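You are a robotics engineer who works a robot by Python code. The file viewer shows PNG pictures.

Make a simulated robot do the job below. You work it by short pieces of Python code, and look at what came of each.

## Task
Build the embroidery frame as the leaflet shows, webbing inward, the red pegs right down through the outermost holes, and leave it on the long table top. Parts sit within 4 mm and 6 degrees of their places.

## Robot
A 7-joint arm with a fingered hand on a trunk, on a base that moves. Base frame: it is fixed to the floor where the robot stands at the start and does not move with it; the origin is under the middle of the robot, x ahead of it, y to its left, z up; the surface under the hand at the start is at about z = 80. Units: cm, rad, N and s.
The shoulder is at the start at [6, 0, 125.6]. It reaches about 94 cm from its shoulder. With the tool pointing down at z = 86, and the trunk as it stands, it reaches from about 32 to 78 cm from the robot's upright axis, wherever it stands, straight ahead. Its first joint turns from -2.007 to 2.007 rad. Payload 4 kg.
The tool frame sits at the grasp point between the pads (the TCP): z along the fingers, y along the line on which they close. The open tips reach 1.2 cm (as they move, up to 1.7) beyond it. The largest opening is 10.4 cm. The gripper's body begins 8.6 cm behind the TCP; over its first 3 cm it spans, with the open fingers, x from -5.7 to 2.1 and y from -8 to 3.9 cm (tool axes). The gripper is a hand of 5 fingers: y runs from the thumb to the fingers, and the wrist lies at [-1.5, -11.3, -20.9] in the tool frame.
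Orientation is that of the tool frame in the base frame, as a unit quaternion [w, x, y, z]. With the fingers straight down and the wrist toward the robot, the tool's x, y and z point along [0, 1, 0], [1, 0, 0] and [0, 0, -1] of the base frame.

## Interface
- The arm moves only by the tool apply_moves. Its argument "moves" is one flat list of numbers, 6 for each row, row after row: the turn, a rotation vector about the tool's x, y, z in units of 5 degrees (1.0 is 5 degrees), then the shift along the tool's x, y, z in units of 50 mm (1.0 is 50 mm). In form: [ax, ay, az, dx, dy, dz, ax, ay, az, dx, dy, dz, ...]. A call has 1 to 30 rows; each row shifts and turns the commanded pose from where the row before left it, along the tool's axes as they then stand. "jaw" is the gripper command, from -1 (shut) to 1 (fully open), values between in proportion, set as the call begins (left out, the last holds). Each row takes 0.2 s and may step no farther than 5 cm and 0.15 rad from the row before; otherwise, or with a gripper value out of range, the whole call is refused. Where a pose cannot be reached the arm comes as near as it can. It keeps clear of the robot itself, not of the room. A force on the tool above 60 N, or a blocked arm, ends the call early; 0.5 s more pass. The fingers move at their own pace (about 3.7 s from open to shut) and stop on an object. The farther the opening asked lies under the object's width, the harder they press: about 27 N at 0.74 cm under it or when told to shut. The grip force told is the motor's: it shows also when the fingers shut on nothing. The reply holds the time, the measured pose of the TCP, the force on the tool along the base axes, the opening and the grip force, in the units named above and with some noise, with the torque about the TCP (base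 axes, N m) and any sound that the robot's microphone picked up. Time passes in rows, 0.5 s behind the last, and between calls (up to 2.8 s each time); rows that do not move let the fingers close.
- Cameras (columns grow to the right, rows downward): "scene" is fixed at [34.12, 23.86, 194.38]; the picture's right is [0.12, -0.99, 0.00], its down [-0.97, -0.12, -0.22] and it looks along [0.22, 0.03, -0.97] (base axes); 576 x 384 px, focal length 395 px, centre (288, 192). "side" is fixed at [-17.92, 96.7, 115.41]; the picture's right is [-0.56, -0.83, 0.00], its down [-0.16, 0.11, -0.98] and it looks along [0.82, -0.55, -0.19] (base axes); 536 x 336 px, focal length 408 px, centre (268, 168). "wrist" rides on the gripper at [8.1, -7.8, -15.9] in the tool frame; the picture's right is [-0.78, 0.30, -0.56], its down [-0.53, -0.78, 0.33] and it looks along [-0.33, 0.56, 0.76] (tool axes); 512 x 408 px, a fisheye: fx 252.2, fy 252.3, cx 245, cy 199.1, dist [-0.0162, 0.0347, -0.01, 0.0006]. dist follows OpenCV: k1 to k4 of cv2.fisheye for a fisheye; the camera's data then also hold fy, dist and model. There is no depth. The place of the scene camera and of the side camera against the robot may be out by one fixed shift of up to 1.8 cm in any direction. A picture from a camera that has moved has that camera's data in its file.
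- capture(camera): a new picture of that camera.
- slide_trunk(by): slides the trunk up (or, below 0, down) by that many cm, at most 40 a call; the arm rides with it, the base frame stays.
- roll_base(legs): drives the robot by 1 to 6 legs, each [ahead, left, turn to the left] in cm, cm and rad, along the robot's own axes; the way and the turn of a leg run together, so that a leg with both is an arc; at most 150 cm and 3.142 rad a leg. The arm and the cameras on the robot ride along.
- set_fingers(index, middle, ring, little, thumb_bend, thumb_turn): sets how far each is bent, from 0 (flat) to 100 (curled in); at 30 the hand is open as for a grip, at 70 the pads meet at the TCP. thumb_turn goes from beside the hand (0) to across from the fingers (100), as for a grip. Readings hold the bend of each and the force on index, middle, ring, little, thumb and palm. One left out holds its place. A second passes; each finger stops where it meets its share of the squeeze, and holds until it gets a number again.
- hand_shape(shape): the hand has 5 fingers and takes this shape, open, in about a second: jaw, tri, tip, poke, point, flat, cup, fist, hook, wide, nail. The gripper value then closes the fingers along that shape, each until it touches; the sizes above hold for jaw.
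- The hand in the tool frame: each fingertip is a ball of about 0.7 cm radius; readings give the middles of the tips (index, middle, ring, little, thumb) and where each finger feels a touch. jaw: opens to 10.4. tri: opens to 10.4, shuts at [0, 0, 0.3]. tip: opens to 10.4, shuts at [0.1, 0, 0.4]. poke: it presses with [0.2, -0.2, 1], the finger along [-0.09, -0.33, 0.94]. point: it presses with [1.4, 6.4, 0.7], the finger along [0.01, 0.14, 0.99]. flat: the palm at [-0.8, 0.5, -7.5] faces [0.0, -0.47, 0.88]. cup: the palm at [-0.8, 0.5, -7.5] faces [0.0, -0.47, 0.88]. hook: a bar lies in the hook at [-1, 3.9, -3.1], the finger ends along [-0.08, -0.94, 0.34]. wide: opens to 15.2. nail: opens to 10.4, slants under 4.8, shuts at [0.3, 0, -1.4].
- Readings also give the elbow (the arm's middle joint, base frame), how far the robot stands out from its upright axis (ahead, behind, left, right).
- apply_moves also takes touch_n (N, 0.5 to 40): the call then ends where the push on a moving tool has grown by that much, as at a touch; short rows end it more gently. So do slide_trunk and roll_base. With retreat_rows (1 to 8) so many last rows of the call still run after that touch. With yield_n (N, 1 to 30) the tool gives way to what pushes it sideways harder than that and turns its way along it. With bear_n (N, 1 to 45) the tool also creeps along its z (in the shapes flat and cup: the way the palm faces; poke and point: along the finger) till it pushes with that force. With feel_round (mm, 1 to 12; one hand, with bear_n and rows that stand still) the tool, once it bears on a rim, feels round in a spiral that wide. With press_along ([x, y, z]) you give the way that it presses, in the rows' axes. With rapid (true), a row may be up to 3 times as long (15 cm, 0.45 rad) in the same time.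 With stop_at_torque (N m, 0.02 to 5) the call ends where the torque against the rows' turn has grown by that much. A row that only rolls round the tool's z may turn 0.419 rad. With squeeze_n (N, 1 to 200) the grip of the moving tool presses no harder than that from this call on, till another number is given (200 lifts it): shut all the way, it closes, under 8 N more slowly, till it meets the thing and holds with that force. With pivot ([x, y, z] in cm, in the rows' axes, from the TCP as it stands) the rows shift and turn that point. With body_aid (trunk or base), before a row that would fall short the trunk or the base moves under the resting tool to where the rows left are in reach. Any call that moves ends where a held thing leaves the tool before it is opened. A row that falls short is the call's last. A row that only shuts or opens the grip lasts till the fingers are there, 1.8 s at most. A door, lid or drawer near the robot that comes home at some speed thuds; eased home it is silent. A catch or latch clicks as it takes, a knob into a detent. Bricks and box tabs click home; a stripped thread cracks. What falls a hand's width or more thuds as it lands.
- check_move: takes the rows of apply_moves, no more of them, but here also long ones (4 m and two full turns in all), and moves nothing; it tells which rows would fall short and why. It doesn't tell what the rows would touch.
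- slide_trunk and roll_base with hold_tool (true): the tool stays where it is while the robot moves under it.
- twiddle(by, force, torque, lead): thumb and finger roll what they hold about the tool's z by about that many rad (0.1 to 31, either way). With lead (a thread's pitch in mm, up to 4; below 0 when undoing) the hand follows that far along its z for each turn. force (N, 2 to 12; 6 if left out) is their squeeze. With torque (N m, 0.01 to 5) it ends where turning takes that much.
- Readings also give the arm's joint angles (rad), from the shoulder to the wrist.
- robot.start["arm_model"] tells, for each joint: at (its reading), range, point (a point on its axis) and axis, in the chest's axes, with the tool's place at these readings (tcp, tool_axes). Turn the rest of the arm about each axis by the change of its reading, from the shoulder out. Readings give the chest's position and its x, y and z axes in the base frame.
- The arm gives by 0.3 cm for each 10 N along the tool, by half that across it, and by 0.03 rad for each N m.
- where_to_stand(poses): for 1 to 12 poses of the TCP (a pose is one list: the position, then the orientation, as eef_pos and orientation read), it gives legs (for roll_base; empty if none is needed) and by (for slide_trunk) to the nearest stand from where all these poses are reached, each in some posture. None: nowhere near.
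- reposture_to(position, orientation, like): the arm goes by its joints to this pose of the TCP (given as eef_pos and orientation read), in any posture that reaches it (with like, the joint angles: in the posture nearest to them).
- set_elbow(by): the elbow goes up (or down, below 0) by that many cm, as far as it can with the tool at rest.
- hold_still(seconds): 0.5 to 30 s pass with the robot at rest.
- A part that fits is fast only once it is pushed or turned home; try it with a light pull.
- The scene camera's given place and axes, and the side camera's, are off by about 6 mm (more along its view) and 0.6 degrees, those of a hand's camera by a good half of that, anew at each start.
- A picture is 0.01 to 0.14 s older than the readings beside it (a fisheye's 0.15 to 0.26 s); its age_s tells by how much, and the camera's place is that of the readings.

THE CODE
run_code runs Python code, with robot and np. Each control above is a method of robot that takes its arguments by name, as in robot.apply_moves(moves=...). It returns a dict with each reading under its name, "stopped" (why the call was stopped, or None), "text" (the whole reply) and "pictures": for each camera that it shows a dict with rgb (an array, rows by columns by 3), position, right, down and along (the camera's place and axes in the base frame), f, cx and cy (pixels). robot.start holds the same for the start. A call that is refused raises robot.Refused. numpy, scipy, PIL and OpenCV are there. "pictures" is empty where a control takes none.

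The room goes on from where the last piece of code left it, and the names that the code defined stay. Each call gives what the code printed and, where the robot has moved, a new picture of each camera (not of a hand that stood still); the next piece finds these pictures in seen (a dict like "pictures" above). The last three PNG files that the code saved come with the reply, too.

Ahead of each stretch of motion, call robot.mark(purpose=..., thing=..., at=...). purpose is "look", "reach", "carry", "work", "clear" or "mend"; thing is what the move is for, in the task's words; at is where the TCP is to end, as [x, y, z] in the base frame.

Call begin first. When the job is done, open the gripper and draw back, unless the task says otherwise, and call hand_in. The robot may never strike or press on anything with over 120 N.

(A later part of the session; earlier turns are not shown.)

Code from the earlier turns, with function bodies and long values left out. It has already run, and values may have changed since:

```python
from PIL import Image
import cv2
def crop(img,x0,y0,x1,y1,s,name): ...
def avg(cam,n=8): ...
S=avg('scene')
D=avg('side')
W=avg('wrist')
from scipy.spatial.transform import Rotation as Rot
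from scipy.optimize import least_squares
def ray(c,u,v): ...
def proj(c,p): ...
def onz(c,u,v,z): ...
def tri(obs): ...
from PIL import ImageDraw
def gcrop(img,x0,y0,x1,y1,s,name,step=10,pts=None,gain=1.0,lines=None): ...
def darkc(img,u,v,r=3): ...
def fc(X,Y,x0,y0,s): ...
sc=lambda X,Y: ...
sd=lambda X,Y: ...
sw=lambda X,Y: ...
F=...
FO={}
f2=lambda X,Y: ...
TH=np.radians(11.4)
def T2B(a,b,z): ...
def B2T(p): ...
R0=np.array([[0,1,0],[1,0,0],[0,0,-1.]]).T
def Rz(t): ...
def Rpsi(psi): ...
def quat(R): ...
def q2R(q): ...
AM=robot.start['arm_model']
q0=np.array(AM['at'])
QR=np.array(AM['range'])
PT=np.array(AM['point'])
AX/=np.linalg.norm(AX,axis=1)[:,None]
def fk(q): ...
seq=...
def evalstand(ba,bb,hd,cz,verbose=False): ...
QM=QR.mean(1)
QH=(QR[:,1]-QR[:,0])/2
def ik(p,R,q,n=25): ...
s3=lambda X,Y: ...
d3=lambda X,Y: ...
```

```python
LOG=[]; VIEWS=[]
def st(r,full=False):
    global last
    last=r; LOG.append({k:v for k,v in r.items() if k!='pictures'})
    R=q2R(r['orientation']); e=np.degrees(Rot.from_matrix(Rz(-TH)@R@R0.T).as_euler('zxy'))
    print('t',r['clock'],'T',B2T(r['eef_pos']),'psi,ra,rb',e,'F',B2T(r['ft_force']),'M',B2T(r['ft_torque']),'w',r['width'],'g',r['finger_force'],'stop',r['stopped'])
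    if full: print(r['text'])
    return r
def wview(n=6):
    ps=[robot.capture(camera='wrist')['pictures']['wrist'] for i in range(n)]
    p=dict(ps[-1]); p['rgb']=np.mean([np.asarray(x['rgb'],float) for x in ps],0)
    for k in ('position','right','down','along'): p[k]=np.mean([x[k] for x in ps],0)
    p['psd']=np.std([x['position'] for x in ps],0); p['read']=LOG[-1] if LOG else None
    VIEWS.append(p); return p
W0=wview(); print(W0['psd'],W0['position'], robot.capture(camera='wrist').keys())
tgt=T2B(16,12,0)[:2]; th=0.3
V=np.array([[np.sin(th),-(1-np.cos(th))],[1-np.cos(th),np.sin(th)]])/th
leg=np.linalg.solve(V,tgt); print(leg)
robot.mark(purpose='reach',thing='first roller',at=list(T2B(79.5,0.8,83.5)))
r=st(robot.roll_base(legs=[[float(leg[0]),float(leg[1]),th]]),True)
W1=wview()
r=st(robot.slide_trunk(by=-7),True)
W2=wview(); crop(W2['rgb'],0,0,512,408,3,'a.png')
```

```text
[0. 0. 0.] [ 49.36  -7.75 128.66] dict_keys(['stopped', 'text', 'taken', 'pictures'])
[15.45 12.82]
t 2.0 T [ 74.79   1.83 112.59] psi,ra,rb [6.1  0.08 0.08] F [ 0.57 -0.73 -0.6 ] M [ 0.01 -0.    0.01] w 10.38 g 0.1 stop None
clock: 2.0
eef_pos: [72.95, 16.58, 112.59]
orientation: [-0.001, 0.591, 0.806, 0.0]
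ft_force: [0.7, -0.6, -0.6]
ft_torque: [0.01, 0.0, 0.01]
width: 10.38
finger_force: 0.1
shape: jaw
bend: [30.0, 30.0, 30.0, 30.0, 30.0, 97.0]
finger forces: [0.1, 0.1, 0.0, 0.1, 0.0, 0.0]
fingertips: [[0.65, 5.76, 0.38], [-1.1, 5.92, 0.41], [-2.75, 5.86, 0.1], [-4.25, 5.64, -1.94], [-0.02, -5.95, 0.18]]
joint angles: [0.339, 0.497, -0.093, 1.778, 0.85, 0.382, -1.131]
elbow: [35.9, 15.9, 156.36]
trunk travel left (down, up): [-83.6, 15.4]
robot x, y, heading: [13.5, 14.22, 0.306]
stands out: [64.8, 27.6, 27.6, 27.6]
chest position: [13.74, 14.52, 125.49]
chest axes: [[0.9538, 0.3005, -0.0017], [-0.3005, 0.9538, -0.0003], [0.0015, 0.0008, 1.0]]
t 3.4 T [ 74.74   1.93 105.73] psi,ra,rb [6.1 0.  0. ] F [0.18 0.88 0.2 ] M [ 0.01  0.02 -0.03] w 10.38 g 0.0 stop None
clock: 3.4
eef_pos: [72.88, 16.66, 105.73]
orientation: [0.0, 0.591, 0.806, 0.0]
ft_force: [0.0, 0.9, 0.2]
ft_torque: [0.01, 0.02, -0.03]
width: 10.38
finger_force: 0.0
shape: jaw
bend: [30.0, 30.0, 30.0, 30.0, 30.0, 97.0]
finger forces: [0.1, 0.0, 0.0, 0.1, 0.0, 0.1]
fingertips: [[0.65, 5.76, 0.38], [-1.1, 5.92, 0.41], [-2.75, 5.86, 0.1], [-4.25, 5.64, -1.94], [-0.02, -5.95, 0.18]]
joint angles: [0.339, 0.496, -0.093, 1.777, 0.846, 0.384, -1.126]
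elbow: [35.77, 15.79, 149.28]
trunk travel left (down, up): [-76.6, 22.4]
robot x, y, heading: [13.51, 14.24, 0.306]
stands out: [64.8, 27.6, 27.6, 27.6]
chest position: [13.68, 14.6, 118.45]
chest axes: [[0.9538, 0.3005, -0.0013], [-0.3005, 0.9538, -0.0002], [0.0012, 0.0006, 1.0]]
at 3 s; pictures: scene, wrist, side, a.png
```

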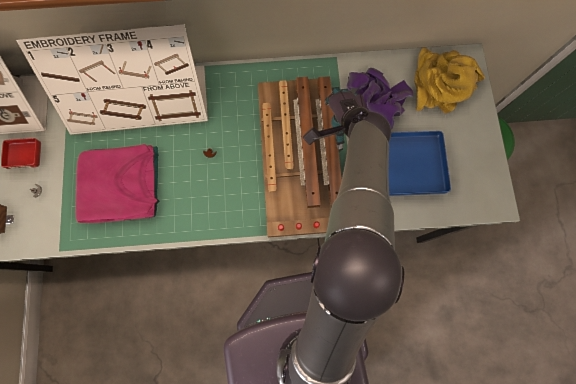

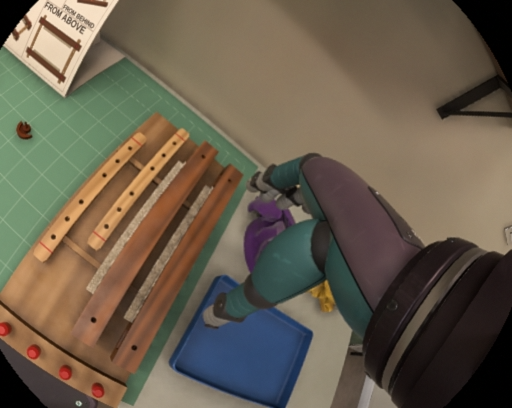

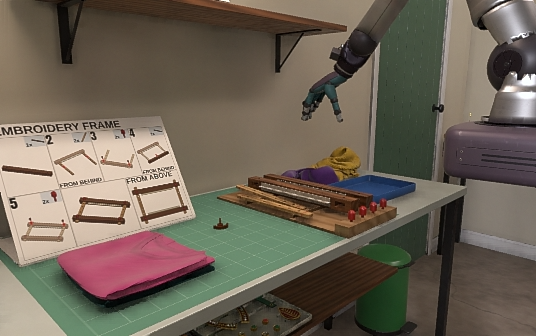

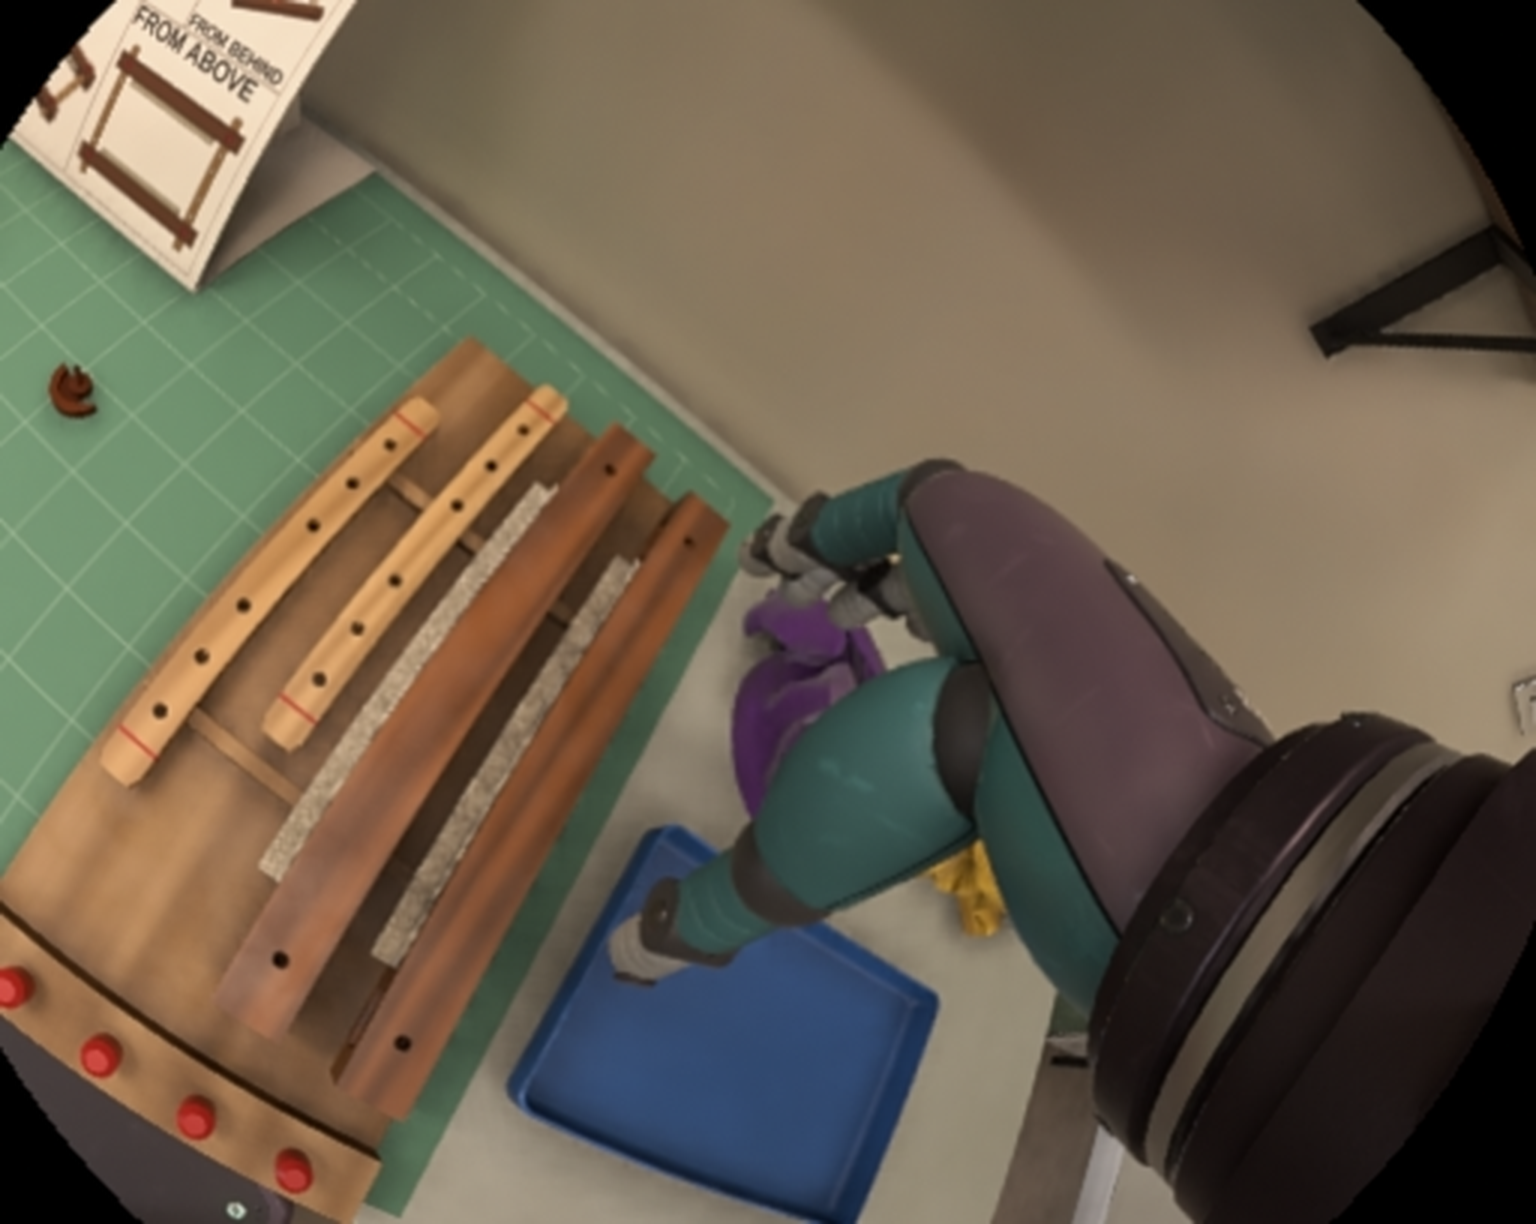

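```python
from scipy.spatial.transform import Slerp
CMD=[np.array(last['eef_pos']),q2R(last['orientation'])]
def resync(): CMD[0]=np.array(last['eef_pos']); CMD[1]=q2R(last['orientation'])
def plan(wps,v=3.5,w=0.125,smooth=True):
    # wps: list of (pos in base, R); v cm per row, w rad per row; corners rounded, eased ends
    pts=[(CMD[0],CMD[1])]+[(np.array(p,float),R) for p,R in wps]
    L=[0]
    for (p0,Ra),(p1,Rb) in zip(pts[:-1],pts[1:]):
        L.append(L[-1]+max(np.linalg.norm(p1-p0)/v,Rot.from_matrix(Ra.T@Rb).magnitude()/w,1e-3))
    L=np.array(L); sl=Slerp(L,Rot.from_matrix([x[1] for x in pts])); PP=np.array([x[0] for x in pts])
    n=int(np.ceil(L[-1]+(1 if smooth and L[-1]>1 else 0)-1e-6)); n=max(n,1); ww=np.ones(n)
    if smooth and n>2: ww[0]=ww[-1]=0.5
    s=np.minimum(np.cumsum(ww)/ww.sum()*L[-1],L[-1]); out=[]
    pos=lambda t:np.array([np.interp(t,L,PP[:,k]) for k in range(3)])
    for t in s:
        h=min(0.8,t,L[-1]-t) if smooth else 0
        out.append((np.mean([pos(t+x) for x in np.linspace(-h,h,5)],0),sl(t).as_matrix()))
    return out
def rows(path):
    p,R=CMD; m=[]
    for p1,R1 in path:
        m+=list(np.degrees(Rot.from_matrix(R.T@R1).as_rotvec())/5)+list(R.T@(p1-p)/5); p,R=p1,R1
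    return [float(x) for x in m]
def jw(wd): return float(np.clip(wd/5.2-1,-1,1))
def go(wps,v=3.5,w=0.125,width=None,still=0,smooth=True,full=False,**kw):
    path=plan(wps,v,w,smooth) if wps else []
    path+=[path[-1] if path else (CMD[0],CMD[1])]*still
    while path:
        ch,path=path[:30],path[30:]
        if width is not None: kw['jaw']=jw(width)
        r=st(robot.apply_moves(moves=rows(ch),**kw),full)
        if r['stopped']: resync(); return r
        CMD[0],CMD[1]=ch[-1]
    print('   err',B2T(np.array(r['eef_pos'])-CMD[0]),np.degrees(B2T(Rot.from_matrix(q2R(r['orientation'])@CMD[1].T).as_rotvec())))
    return r
def chk(wps): print(robot.check_move(moves=rows(plan(wps,8,0.3)))['text'])
def TP(a,b,z,psi): return (T2B(a,b,z),Rpsi(psi))
chk([TP(79.5,0.8,92,-90),TP(79.5,0.8,83,-90),TP(79.5,0.8,95,-90),TP(68,30,96,0),TP(66,47,92,90),TP(68,47,82,90)])
go([TP(77.5,1.3,99,-45)],width=5.0)
W3=wview()
go([TP(79.5,0.8,92,-90)],full=True)
W4=wview(); crop(W3['rgb'],0,0,512,408,3,'a.png'); crop(W4['rgb'],0,0,512,408,3,'b.png')
```

```text
every row is in reach
fingertips at the last pose, as now bent (base frame): [[55.5, 65.0, 81.7], [57.1, 65.4, 81.6], [58.8, 65.7, 82.0], [60.3, 65.8, 83.9], [58.4, 53.6, 81.8]]
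t 6.4 T [77.42  1.15 99.01] psi,ra,rb [-44.78   0.01   0.36] F [-0.88  0.18 -0.6 ] M [0.01 0.02 0.04] w 4.93 g 0.1 stop None
   err [-0.08 -0.15  0.01] [0.01 0.36 0.22]
t 8.4 T [79.46  0.73 91.95] psi,ra,rb [-89.81  -0.21   0.25] F [ 0.16 -0.24 -0.8 ] M [0.02 0.03 0.01] w 4.93 g 0.1 stop None
clock: 8.4
eef_pos: [77.75, 16.42, 91.95]
orientation: [0.002, 0.995, 0.101, -0.002]
ft_force: [0.2, -0.2, -0.8]
ft_torque: [0.01, 0.03, 0.01]
width: 4.93
finger_force: 0.1
shape: jaw
bend: [51.0, 51.0, 50.0, 51.0, 51.0, 100.0]
finger forces: [0.0, 0.1, 0.1, 0.0, 0.0, 0.0]
fingertips: [[0.57, 3.23, 0.39], [-1.0, 3.28, 0.4], [-2.64, 3.29, 0.05], [-4.23, 3.55, -1.14], [-0.05, -3.27, 0.3]]
joint angles: [-0.513, 1.485, -1.288, 1.295, 0.792, 0.991, 1.178]
elbow: [43.07, 41.79, 121.76]
joints allow a turn about the tool's z of: [1.396, -4.014]
trunk travel left (down, up): [-76.6, 22.4]
robot x, y, heading: [13.51, 14.24, 0.306]
stands out: [67.1, 27.6, 27.6, 27.6]
chest position: [13.71, 14.73, 118.59]
chest axes: [[0.9538, 0.3005, -0.0021], [-0.3005, 0.9538, -0.0009], [0.0017, 0.0015, 1.0]]
   err [-0.04 -0.07 -0.05] [-0.21  0.25  0.19]
at 8 s; pictures: scene, wrist, side, a.png, b.png
```

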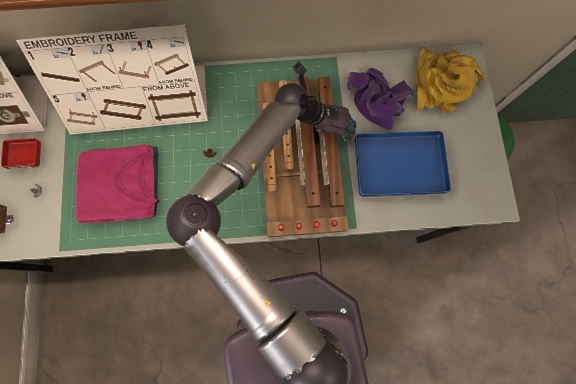

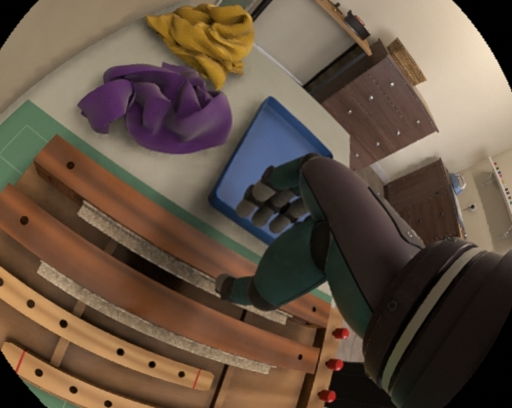

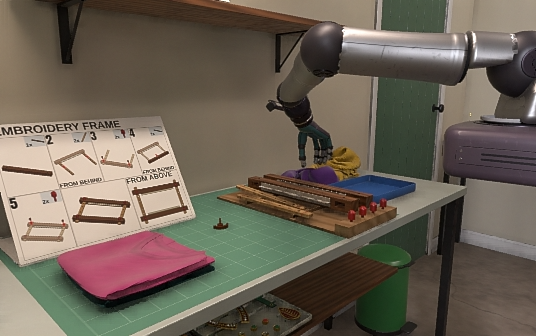

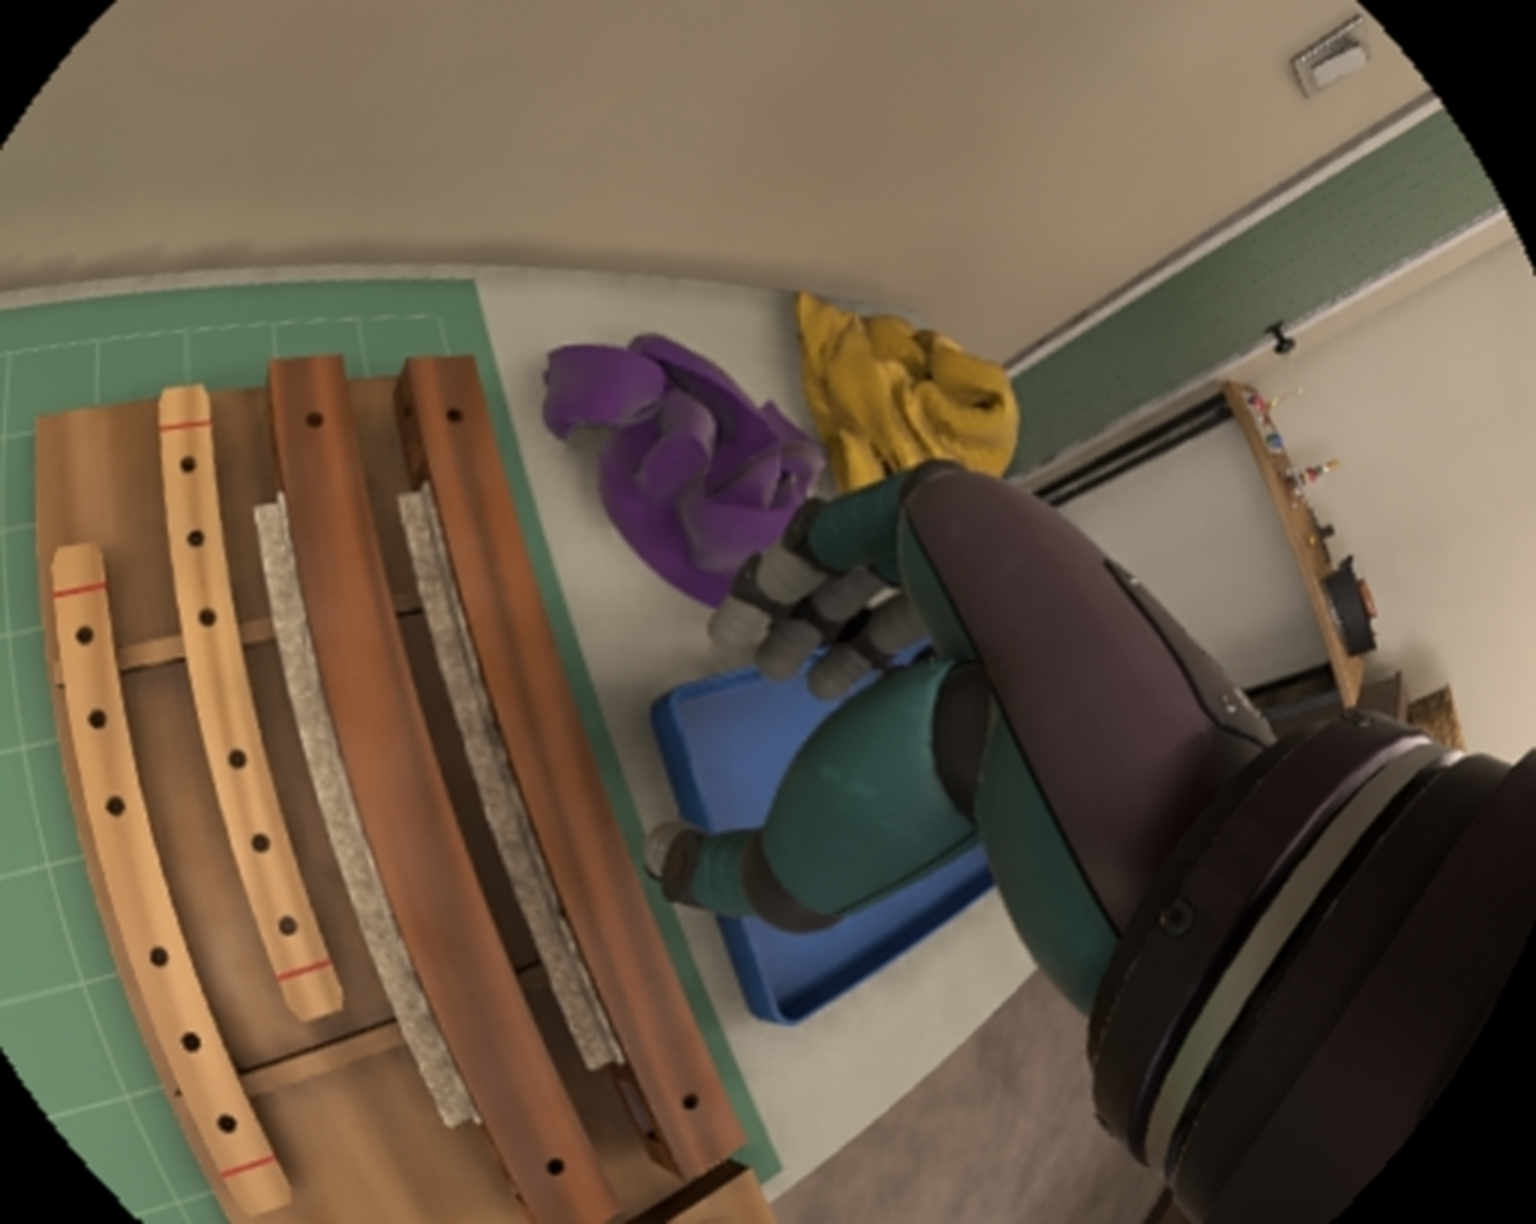

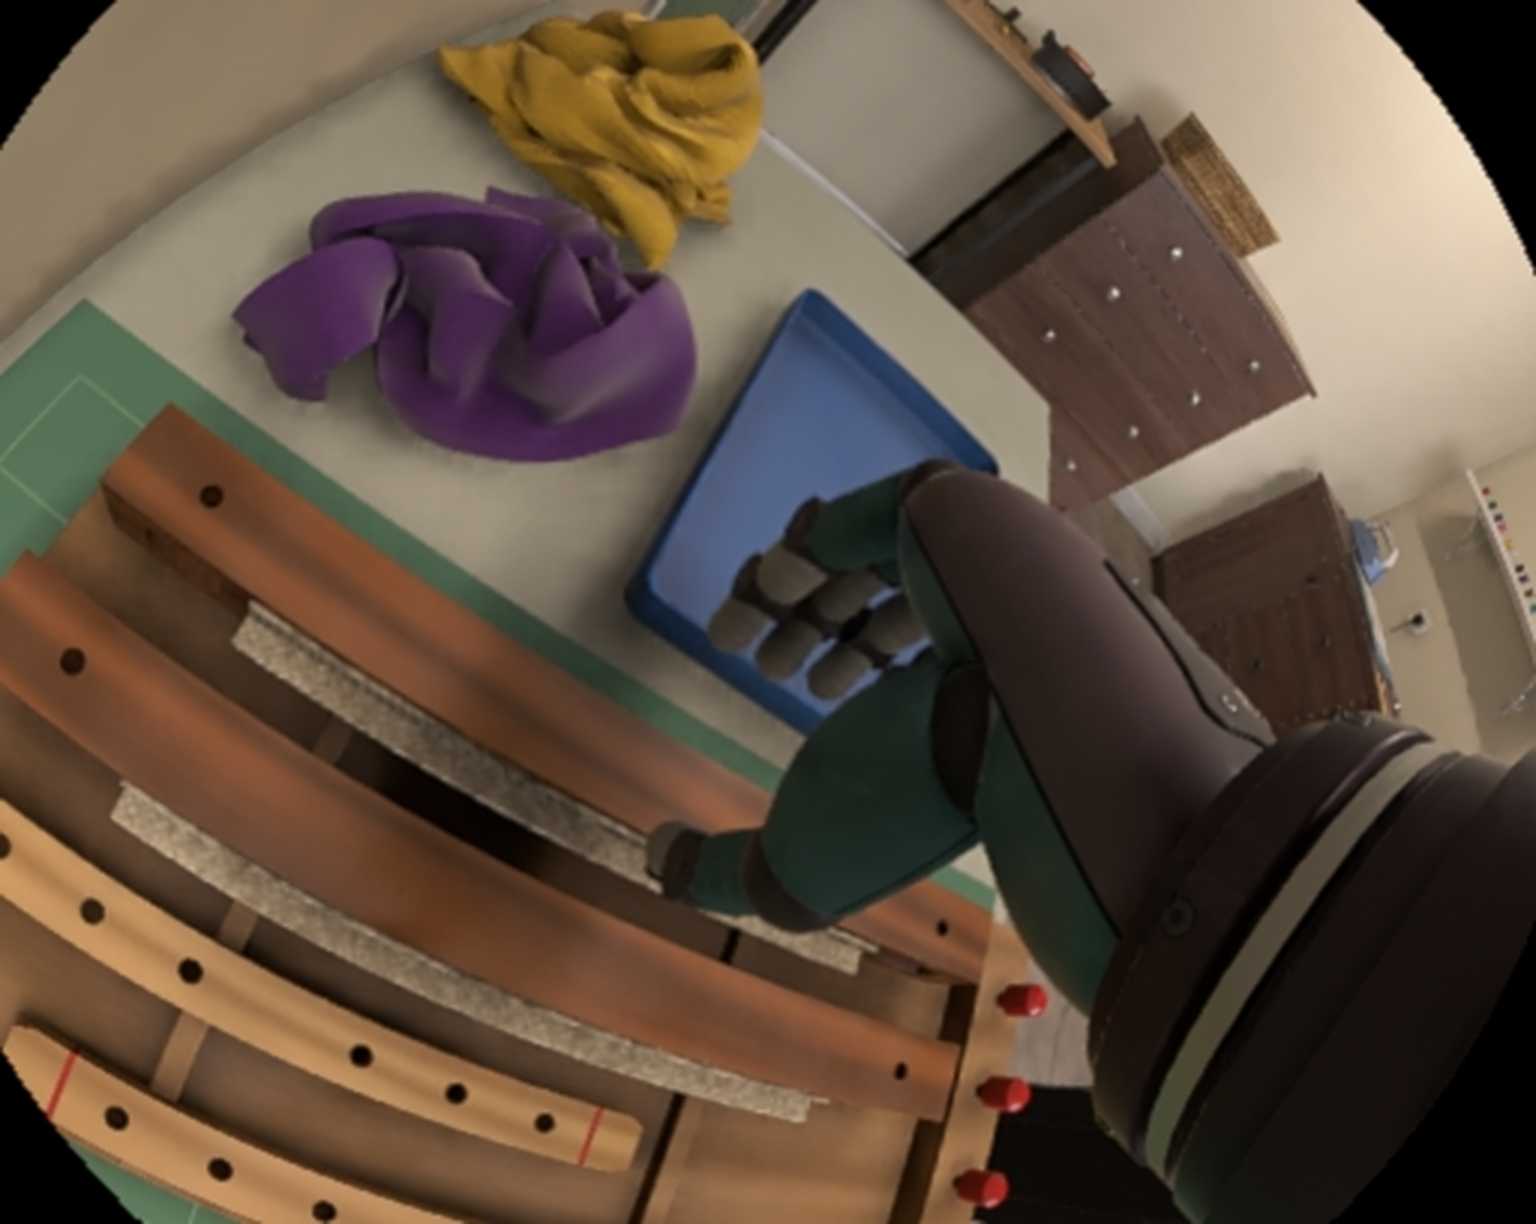

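```python
w3=lambda X,Y:fc(X,Y,0,0,3)
OBS=[] # (view, name, uv, sigma)
def addh(c,n,uv,r=4,sig=0.25): OBS.append((c,n,darkc(c['rgb'],uv[0],uv[1],r),sig))
for k,(s,w,d) in FO.items():
    OBS.append((S,k,s,0.3))
    if w is not None: OBS.append((W0,k,w,0.3))
    if d is not None: OBS.append((D,k,np.array(d),0.6))
H2=dict(a1=(390,444),a2=(352,483),a3=(313,526),a4=(243,605),a5=(202,656),a6=(160,710),b1=(523,430),b2=(491,466),b3=(457,506),b4=(395,580),b5=(357,628),b6=(319,679),r1f=(609,469),r1n=(280,960),r2f=(688,541),r2n=(403,1043))
H3=dict(a1=(84,635),a2=(97,719),a3=(115,806),a4=(159,957),a5=(191,1042),a6=(227,1124),b1=(188,464),b2=(196,539),b3=(207,618),b4=(237,759),b5=(260,843),b6=(287,926),r1f=(314,420),r1n=(555,1167),r2f=(454,415),r2n=(690,1101))
H4=dict(a1=(116,1118),a2=(220,1169),b2=(92,911),b3=(190,971),b4=(360,1056),b5=(456,1093),b6=(544,1123),r1f=(72,661),r1n=(900,1071),r2f=(211,496),r2n=(942,928))
for c,H,rr in ((W2,H2,4),(W3,H3,5),(W4,H4,6)):
    for k,p in H.items(): addh(c,k,w3(*p),rr)
X0={k:tri([(c,uv) for c,n,uv,s in OBS if n==k and c.get('model')])[0] for k in H2}
for k in H2:
    uv=proj(W1,X0[k]); addh(W1,k,uv,4)
# manual corners
for n,l in dict(matFR=[(S,f2(876,149)),(W0,sw(727,180)),(W2,w3(774,503)),(W3,w3(475,279)),(W4,w3(84,298))],matNR=[(S,f2(927,593)),(W0,sw(213,1089)),(W2,w3(400,1218)),(W3,w3(783,1168))],
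  rackFL=[(S,sc(79,106)),(D,sd(84,329)),(W2,w3(471,337)),(W3,w3(37,416))],leafBR=[(S,f2(540,314)),(D,fc(1176,648,0,110,6)),(W2,w3(195,292))]).items():
    for c,uv in l: OBS.append((c,n,np.array(uv),0.7))
for i,(s,d,w) in enumerate([((216,972),(1027,423),(5,990)),((324,965),(1105,395),(97,1059)),((430,957),(1178,367),(195,1121)),((536,949),(1247,344),(293,1175))]):
    OBS+= [(S,'p%d'%i,np.array(sc(*s)),0.6),(D,'p%d'%i,np.array(sd(*d)),0.6),(W2,'p%d'%i,np.array(w3(*w)),0.8)]
OBS.append((W0,'p3',np.array(sw(31,936)),0.7))
def camR(c):
    M=np.array([c['right'],c['down'],c['along']]).T; U,_,Vt=np.linalg.svd(M); return U@Vt
def corr(c,x):
    R=camR(c); d=dict(c); d['position']=np.array(c['position'])+R@x[:3]; R2=R@Rot.from_rotvec(x[3:6]).as_matrix()
    d['right'],d['down'],d['along']=R2.T; return d
# nominal camera in tool frame
Rt=q2R(W4['read']['orientation']); pt=np.array(W4['read']['eef_pos'])
CT=dict(W4); CT['position']=Rt.T@(W4['position']-pt); CT['right'],CT['down'],CT['along']=(Rt.T@camR(W4)).T
for c in (W1,W2,W3,W4): print(q2R(c['read']['orientation']).T@(c['position']-np.array(c['read']['eef_pos'])))
TIPS=[([0.57,3.23,0.39],w3(735,628)),([-1.0,3.28,0.4],w3(779,654)),([-2.64,3.29,0.05],w3(831,675)),([-0.05,-3.27,0.3],w3(675,852))]
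def BA():
    global HE,XS,XD,X
    names=sorted({o[1] for o in OBS}); views=[]
    for o in OBS:
        if o[0].get('model') and not any(o[0] is v for v in views): views.append(o[0])
    x0=np.r_[np.zeros(18+6*len(views)),np.ravel([tri([(c,uv) for c,n,uv,s in OBS if n==k])[0] for k in names])]
    groups={}
    for c,n,uv,s in OBS: groups.setdefault(id(c),[c,[],[],[]]); g=groups[id(c)]; g[1].append(names.index(n)); g[2].append(uv); g[3].append(s)
    def res(x,verbose=False):
        P=x[18+6*len(views):].reshape(-1,3); out=[x[:3]/0.3,x[3:6]/0.006,x[6:9]/1.5,x[9:12]/0.012,x[12:15]/1.5,x[15:18]/0.012]
        cs={id(S):corr(S,x[6:12]),id(D):corr(D,x[12:18])}
        for i,v in enumerate(views):
            e=x[18+6*i:24+6*i]; cs[id(v)]=corr(v,x[:6]+e); k=8 if v is W0 else 1; out+=[e[:3]/(0.04*k),e[3:]/(0.0012*k**.5)]
        for key,(c,idx,uv,s) in groups.items():
            e=proj(cs[key],P[idx])-np.array(uv); out.append((e/np.array(s)[:,None]).ravel())
            if verbose: print('rms',np.sqrt((e**2).mean()).round(2),'max',np.abs(e).max().round(2),names[idx[np.abs(e).max(1).argmax()]])
        ct=corr(CT,x[:6])
        for p,uv in TIPS:
            e=proj(ct,p)-np.array(uv); out.append(e/1.5)
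            if verbose: print('tip',e)
        return np.concatenate(out)
    s=least_squares(res,x0,loss='soft_l1',f_scale=2); x=s.x; res(x,True)
    HE,XS,XD=x[:6],x[6:12],x[12:18]; X=dict(zip(names,x[18+6*len(views):].reshape(-1,3)))
    sd_=np.sqrt(np.diag(np.linalg.inv(s.jac.T@s.jac)))
    print('HE',HE[:3],np.degrees(HE[3:]),'sd',sd_[:3],np.degrees(sd_[3:6]),'S',XS[:3],np.degrees(XS[3:]),'D',XD[:3],np.degrees(XD[3:]))
    for i in range(len(views)): print('v',x[18+6*i:21+6*i],np.degrees(x[21+6*i:24+6*i]))
    print('pt sd',sd_[18+6*len(views):][:3])
BA()
for k in X: print(k,B2T(X[k]))
```

```text
[  8.15  -7.88 -16.04]
[  7.94  -7.91 -15.94]
[  8.11  -7.88 -15.78]
[  8.11  -7.77 -16.05]
rms 0.15 max 0.44 matNR
rms 0.13 max 0.45 p3
rms 0.2 max 0.43 r1n
rms 0.16 max 0.52 matFR
rms 0.13 max 0.56 matFR
rms 0.1 max 0.33 r1f
rms 0.1 max 0.34 r1f
tip [-0.1 -0.5]
tip [-0.35 -0.03]
tip [-1.04  1.24]
tip [0.65 0.44]
HE [0.   0.2  0.24] [-0.05  0.01  0.14] sd [0.08 0.08 0.15] [0.17 0.14 0.21] S [0.84 0.26 0.73] [ 0.25  0.12 -0.15] D [0.52 1.01 1.11] [-0.23  0.08  0.03]
v [ 0.   -0.03 -0.09] [0.01 0.01 0.01]
v [-0.01 -0.02  0.01] [-0.02  0.04  0.15]
v [-0.02 -0.12  0.  ] [ 0.08 -0.03  0.04]
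v [0.02 0.04 0.02] [ 0.07 -0.01 -0.37]
v [ 0.01  0.04 -0.03] [-0.16  0.01 -0.01]
pt sd [0.11 0.12 0.16]
a1 [88.62 18.29 82.23]
a2 [85.12 18.28 82.24]
a3 [81.62 18.26 82.26]
a4 [75.63 18.25 82.31]
a5 [72.14 18.24 82.29]
a6 [68.65 18.2  82.36]
b1 [95.28 12.75 82.82]
b2 [91.8  12.75 82.6 ]
b3 [88.33 12.76 82.29]
b4 [82.36 12.75 81.91]
b5 [78.86 12.75 81.69]
b6 [75.37 12.74 81.49]
leafBR [89.15 36.75 79.85]
matFR [108.04  -5.19  79.86]
matNR [52.51 -5.48 79.74]
p0 [53.74 16.42 85.17]
p1 [53.77 11.48 85.09]
p2 [53.81  6.52 85.08]
p3 [53.85  1.58 84.99]
r1f [95.5   6.92 85.02]
r1n [62.65  6.78 84.91]
r2f [95.15  0.17 84.9 ]
r2n [62.23  0.03 84.9 ]
rackFL [100.62  20.55  80.3 ]
at 8 s; pictures: none, as the robot has not moved
```

```python
def cal(c):
    if c.get('model'): return corr(c,HE)
    return corr(c,XS if c['position'][2]>150 else XD)
RT=Rz(TH)
def ortho(c,plane,val,r0,r1,s=40,gain=1.0,gamma=1.0,pts=None,tick=1):
    # plane 'z': horizontal axis a, vertical b (up) ; 'b': horizontal a, vertical z ; 'a': horizontal b, vertical z
    u=np.arange(r0[0],r0[1],1/s)+.5/s; v=(np.arange(r1[0],r1[1],1/s)+.5/s)[::-1]; U,V=np.meshgrid(u,v); C=val(U,V) if callable(val) else np.full_like(U,val)
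    Pt=np.stack({'z':[U,V,C],'b':[U,C,V],'a':[C,U,V]}[plane],-1)@RT.T
    uv=proj(c,Pt).astype(np.float32); im=cv2.remap(np.asarray(c['rgb'],np.float32),uv[...,0],uv[...,1],cv2.INTER_CUBIC)
    im=255*(np.clip(im*gain,0,255)/255)**gamma
    im=Image.fromarray(im.astype(np.uint8)); d=ImageDraw.Draw(im); Hh=im.size[1]
    for x in np.arange(np.ceil(r0[0]),r0[1],tick): Xp=(x-r0[0])*s; d.line([Xp,0,Xp,6],fill=(255,255,0)); d.text((Xp-6,7),'%g'%x,fill=(255,255,0))
    for y in np.arange(np.ceil(r1[0]),r1[1],tick): Yp=Hh-(y-r1[0])*s; d.line([0,Yp,6,Yp],fill=(255,255,0)); d.text((8,Yp-5),'%g'%y,fill=(255,255,0))
    if pts is not None:
        for x,y in pts: Xp=(x-r0[0])*s; Yp=Hh-(y-r1[0])*s; d.line([Xp-4,Yp,Xp+4,Yp],fill=(0,255,255)); d.line([Xp,Yp-4,Xp,Yp+4],fill=(0,255,255))
    return im
def stack(ims,name,hor=False):
    if hor: o=Image.new('RGB',(sum(i.size[0]+4 for i in ims),max(i.size[1] for i in ims)))
    else: o=Image.new('RGB',(max(i.size[0] for i in ims),sum(i.size[1]+4 for i in ims)))
    k=0
    for i in ims: o.paste(i,(k,0) if hor else (0,k)); k+=i.size[0 if hor else 1]+4
    o.save(name)
stack([ortho(cal(W2),'z',84.92,(56,102),(-4,11),32),ortho(cal(W3),'z',84.92,(56,102),(-4,11),32)],'a.png')
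stack([ortho(cal(W2),'z',82.3,(62,95),(15,22),45),ortho(cal(W3),'z',82.3,(62,95),(15,22),45),ortho(cal(W4),'z',82.3,(62,95),(15,22),45)],'b.png')
stack([ortho(cal(D),'b',8.5,(57,70),(80,86),70,1.6),ortho(cal(W4),'b',1.85,(88,101),(80,86),70,2.5),ortho(cal(W0),'b',-1.65,(57,70),(80,86),70,2.2)],'c.png')
```

```text
at 8 s; pictures: a.png, b.png, c.png
```

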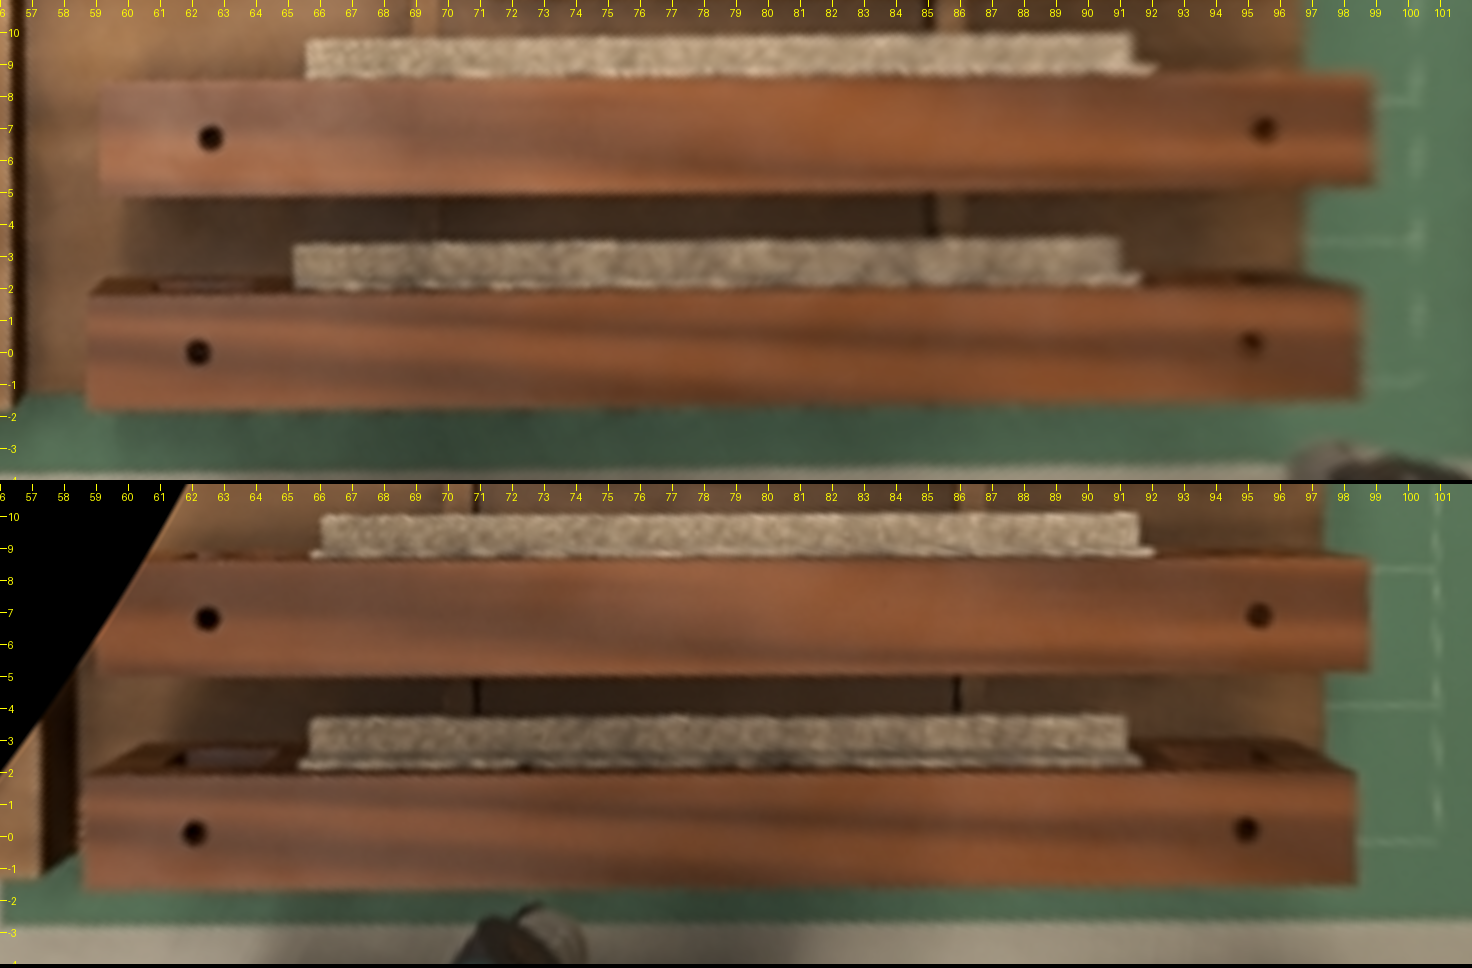

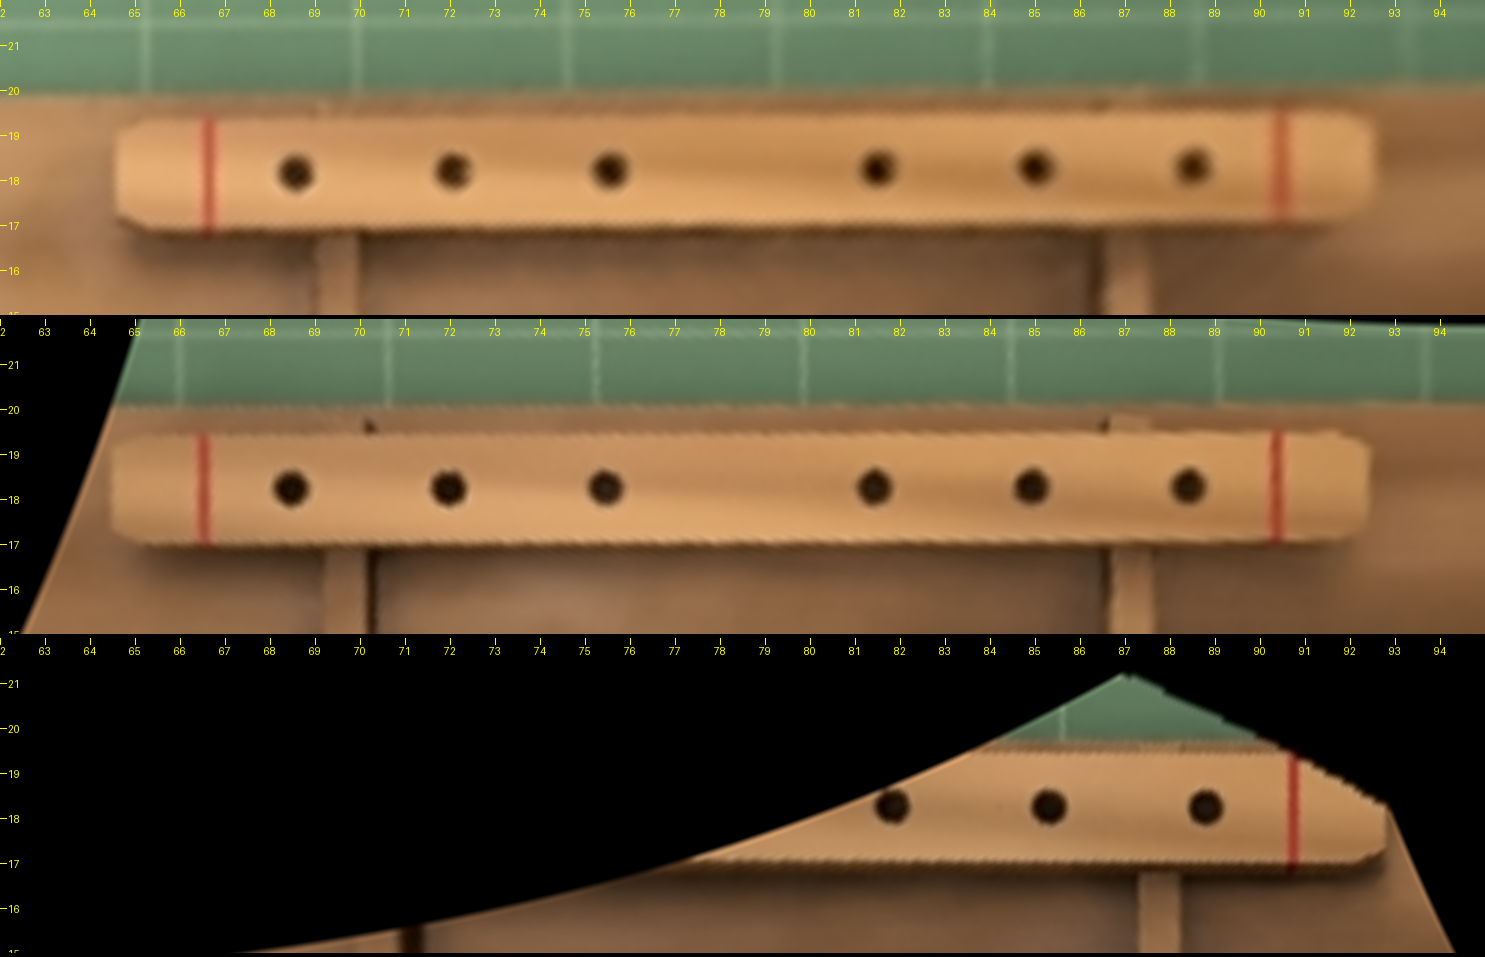

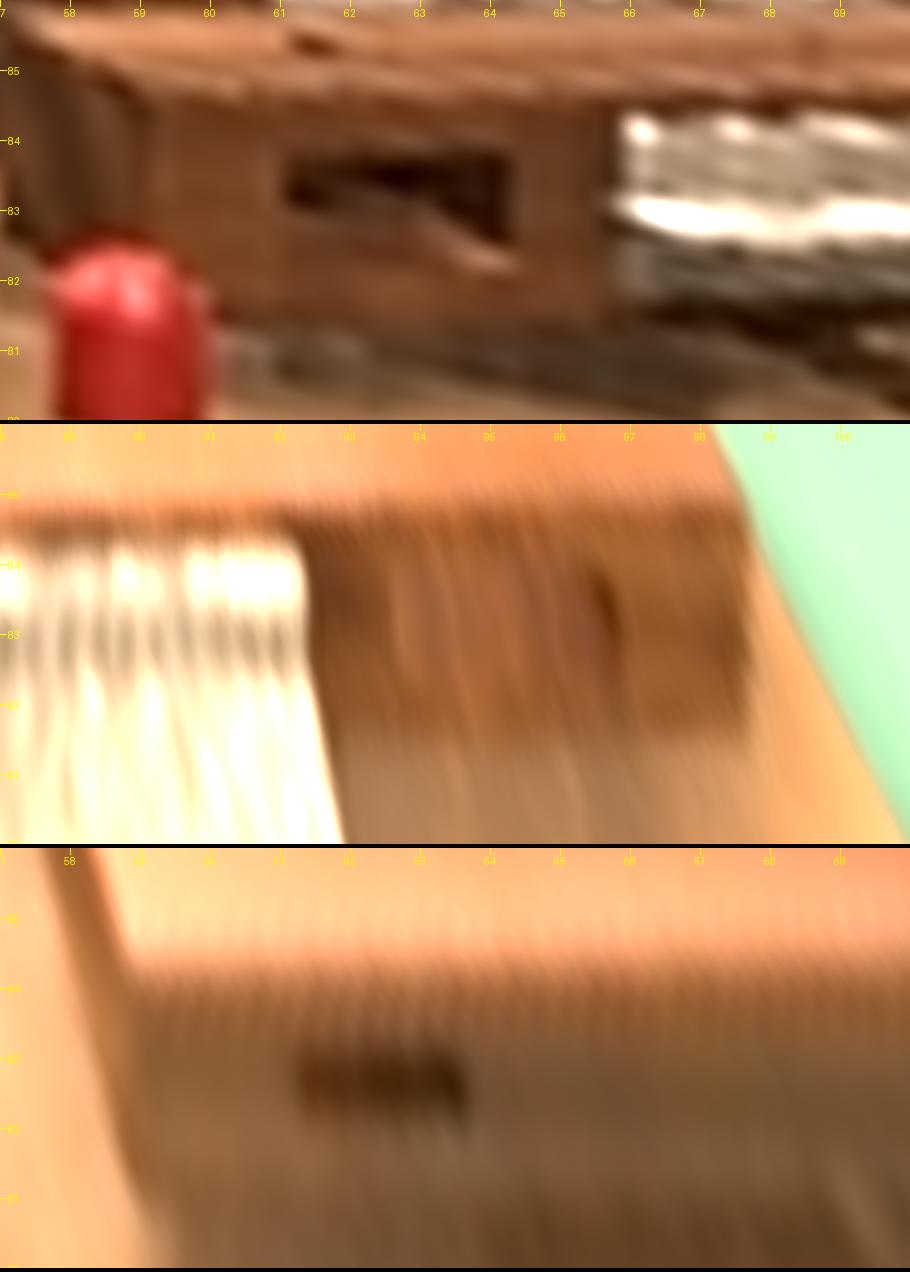

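```python
cS,cD=cal(S),cal(D)
ortho(cS,'z',80,(45,100),(10,60),24,tick=2).save('a.png')
print('shirt spike',B2T(tri([(cS,s3(178,757)),(cD,d3(988,308))])[0]),'NR',B2T(tri([(cS,s3(143,910)),(cD,d3(1048,355))])[0]))
print('block',B2T(tri([(cS,sc(134,940)),(cD,sd(909,519))])[0]),B2T(tri([(cS,sc(139,1027)),(cD,sd(1005,548))])[0]),B2T(onz(cD,*sd(1005,620),79.9)))
stack([ortho(cD,'b',52.5,(55,90),(78,88),35),ortho(cD,'b',20.3,(48,83),(78,88),35,1.4),ortho(cD,'b',16.42,(48,60),(80,87),70,1.4)],'b.png')
D2=avg('side',4); crop(D2['rgb'],255,80,365,200,8,'c.png')
```

```text
shirt spike [64.64 51.63 81.92] NR [60.2  52.6  81.94]
block [55.94 20.21 82.12] [51.89 20.28 82.09] [51.42 20.95 79.9 ]
at 8 s; pictures: a.png, b.png, c.png
```

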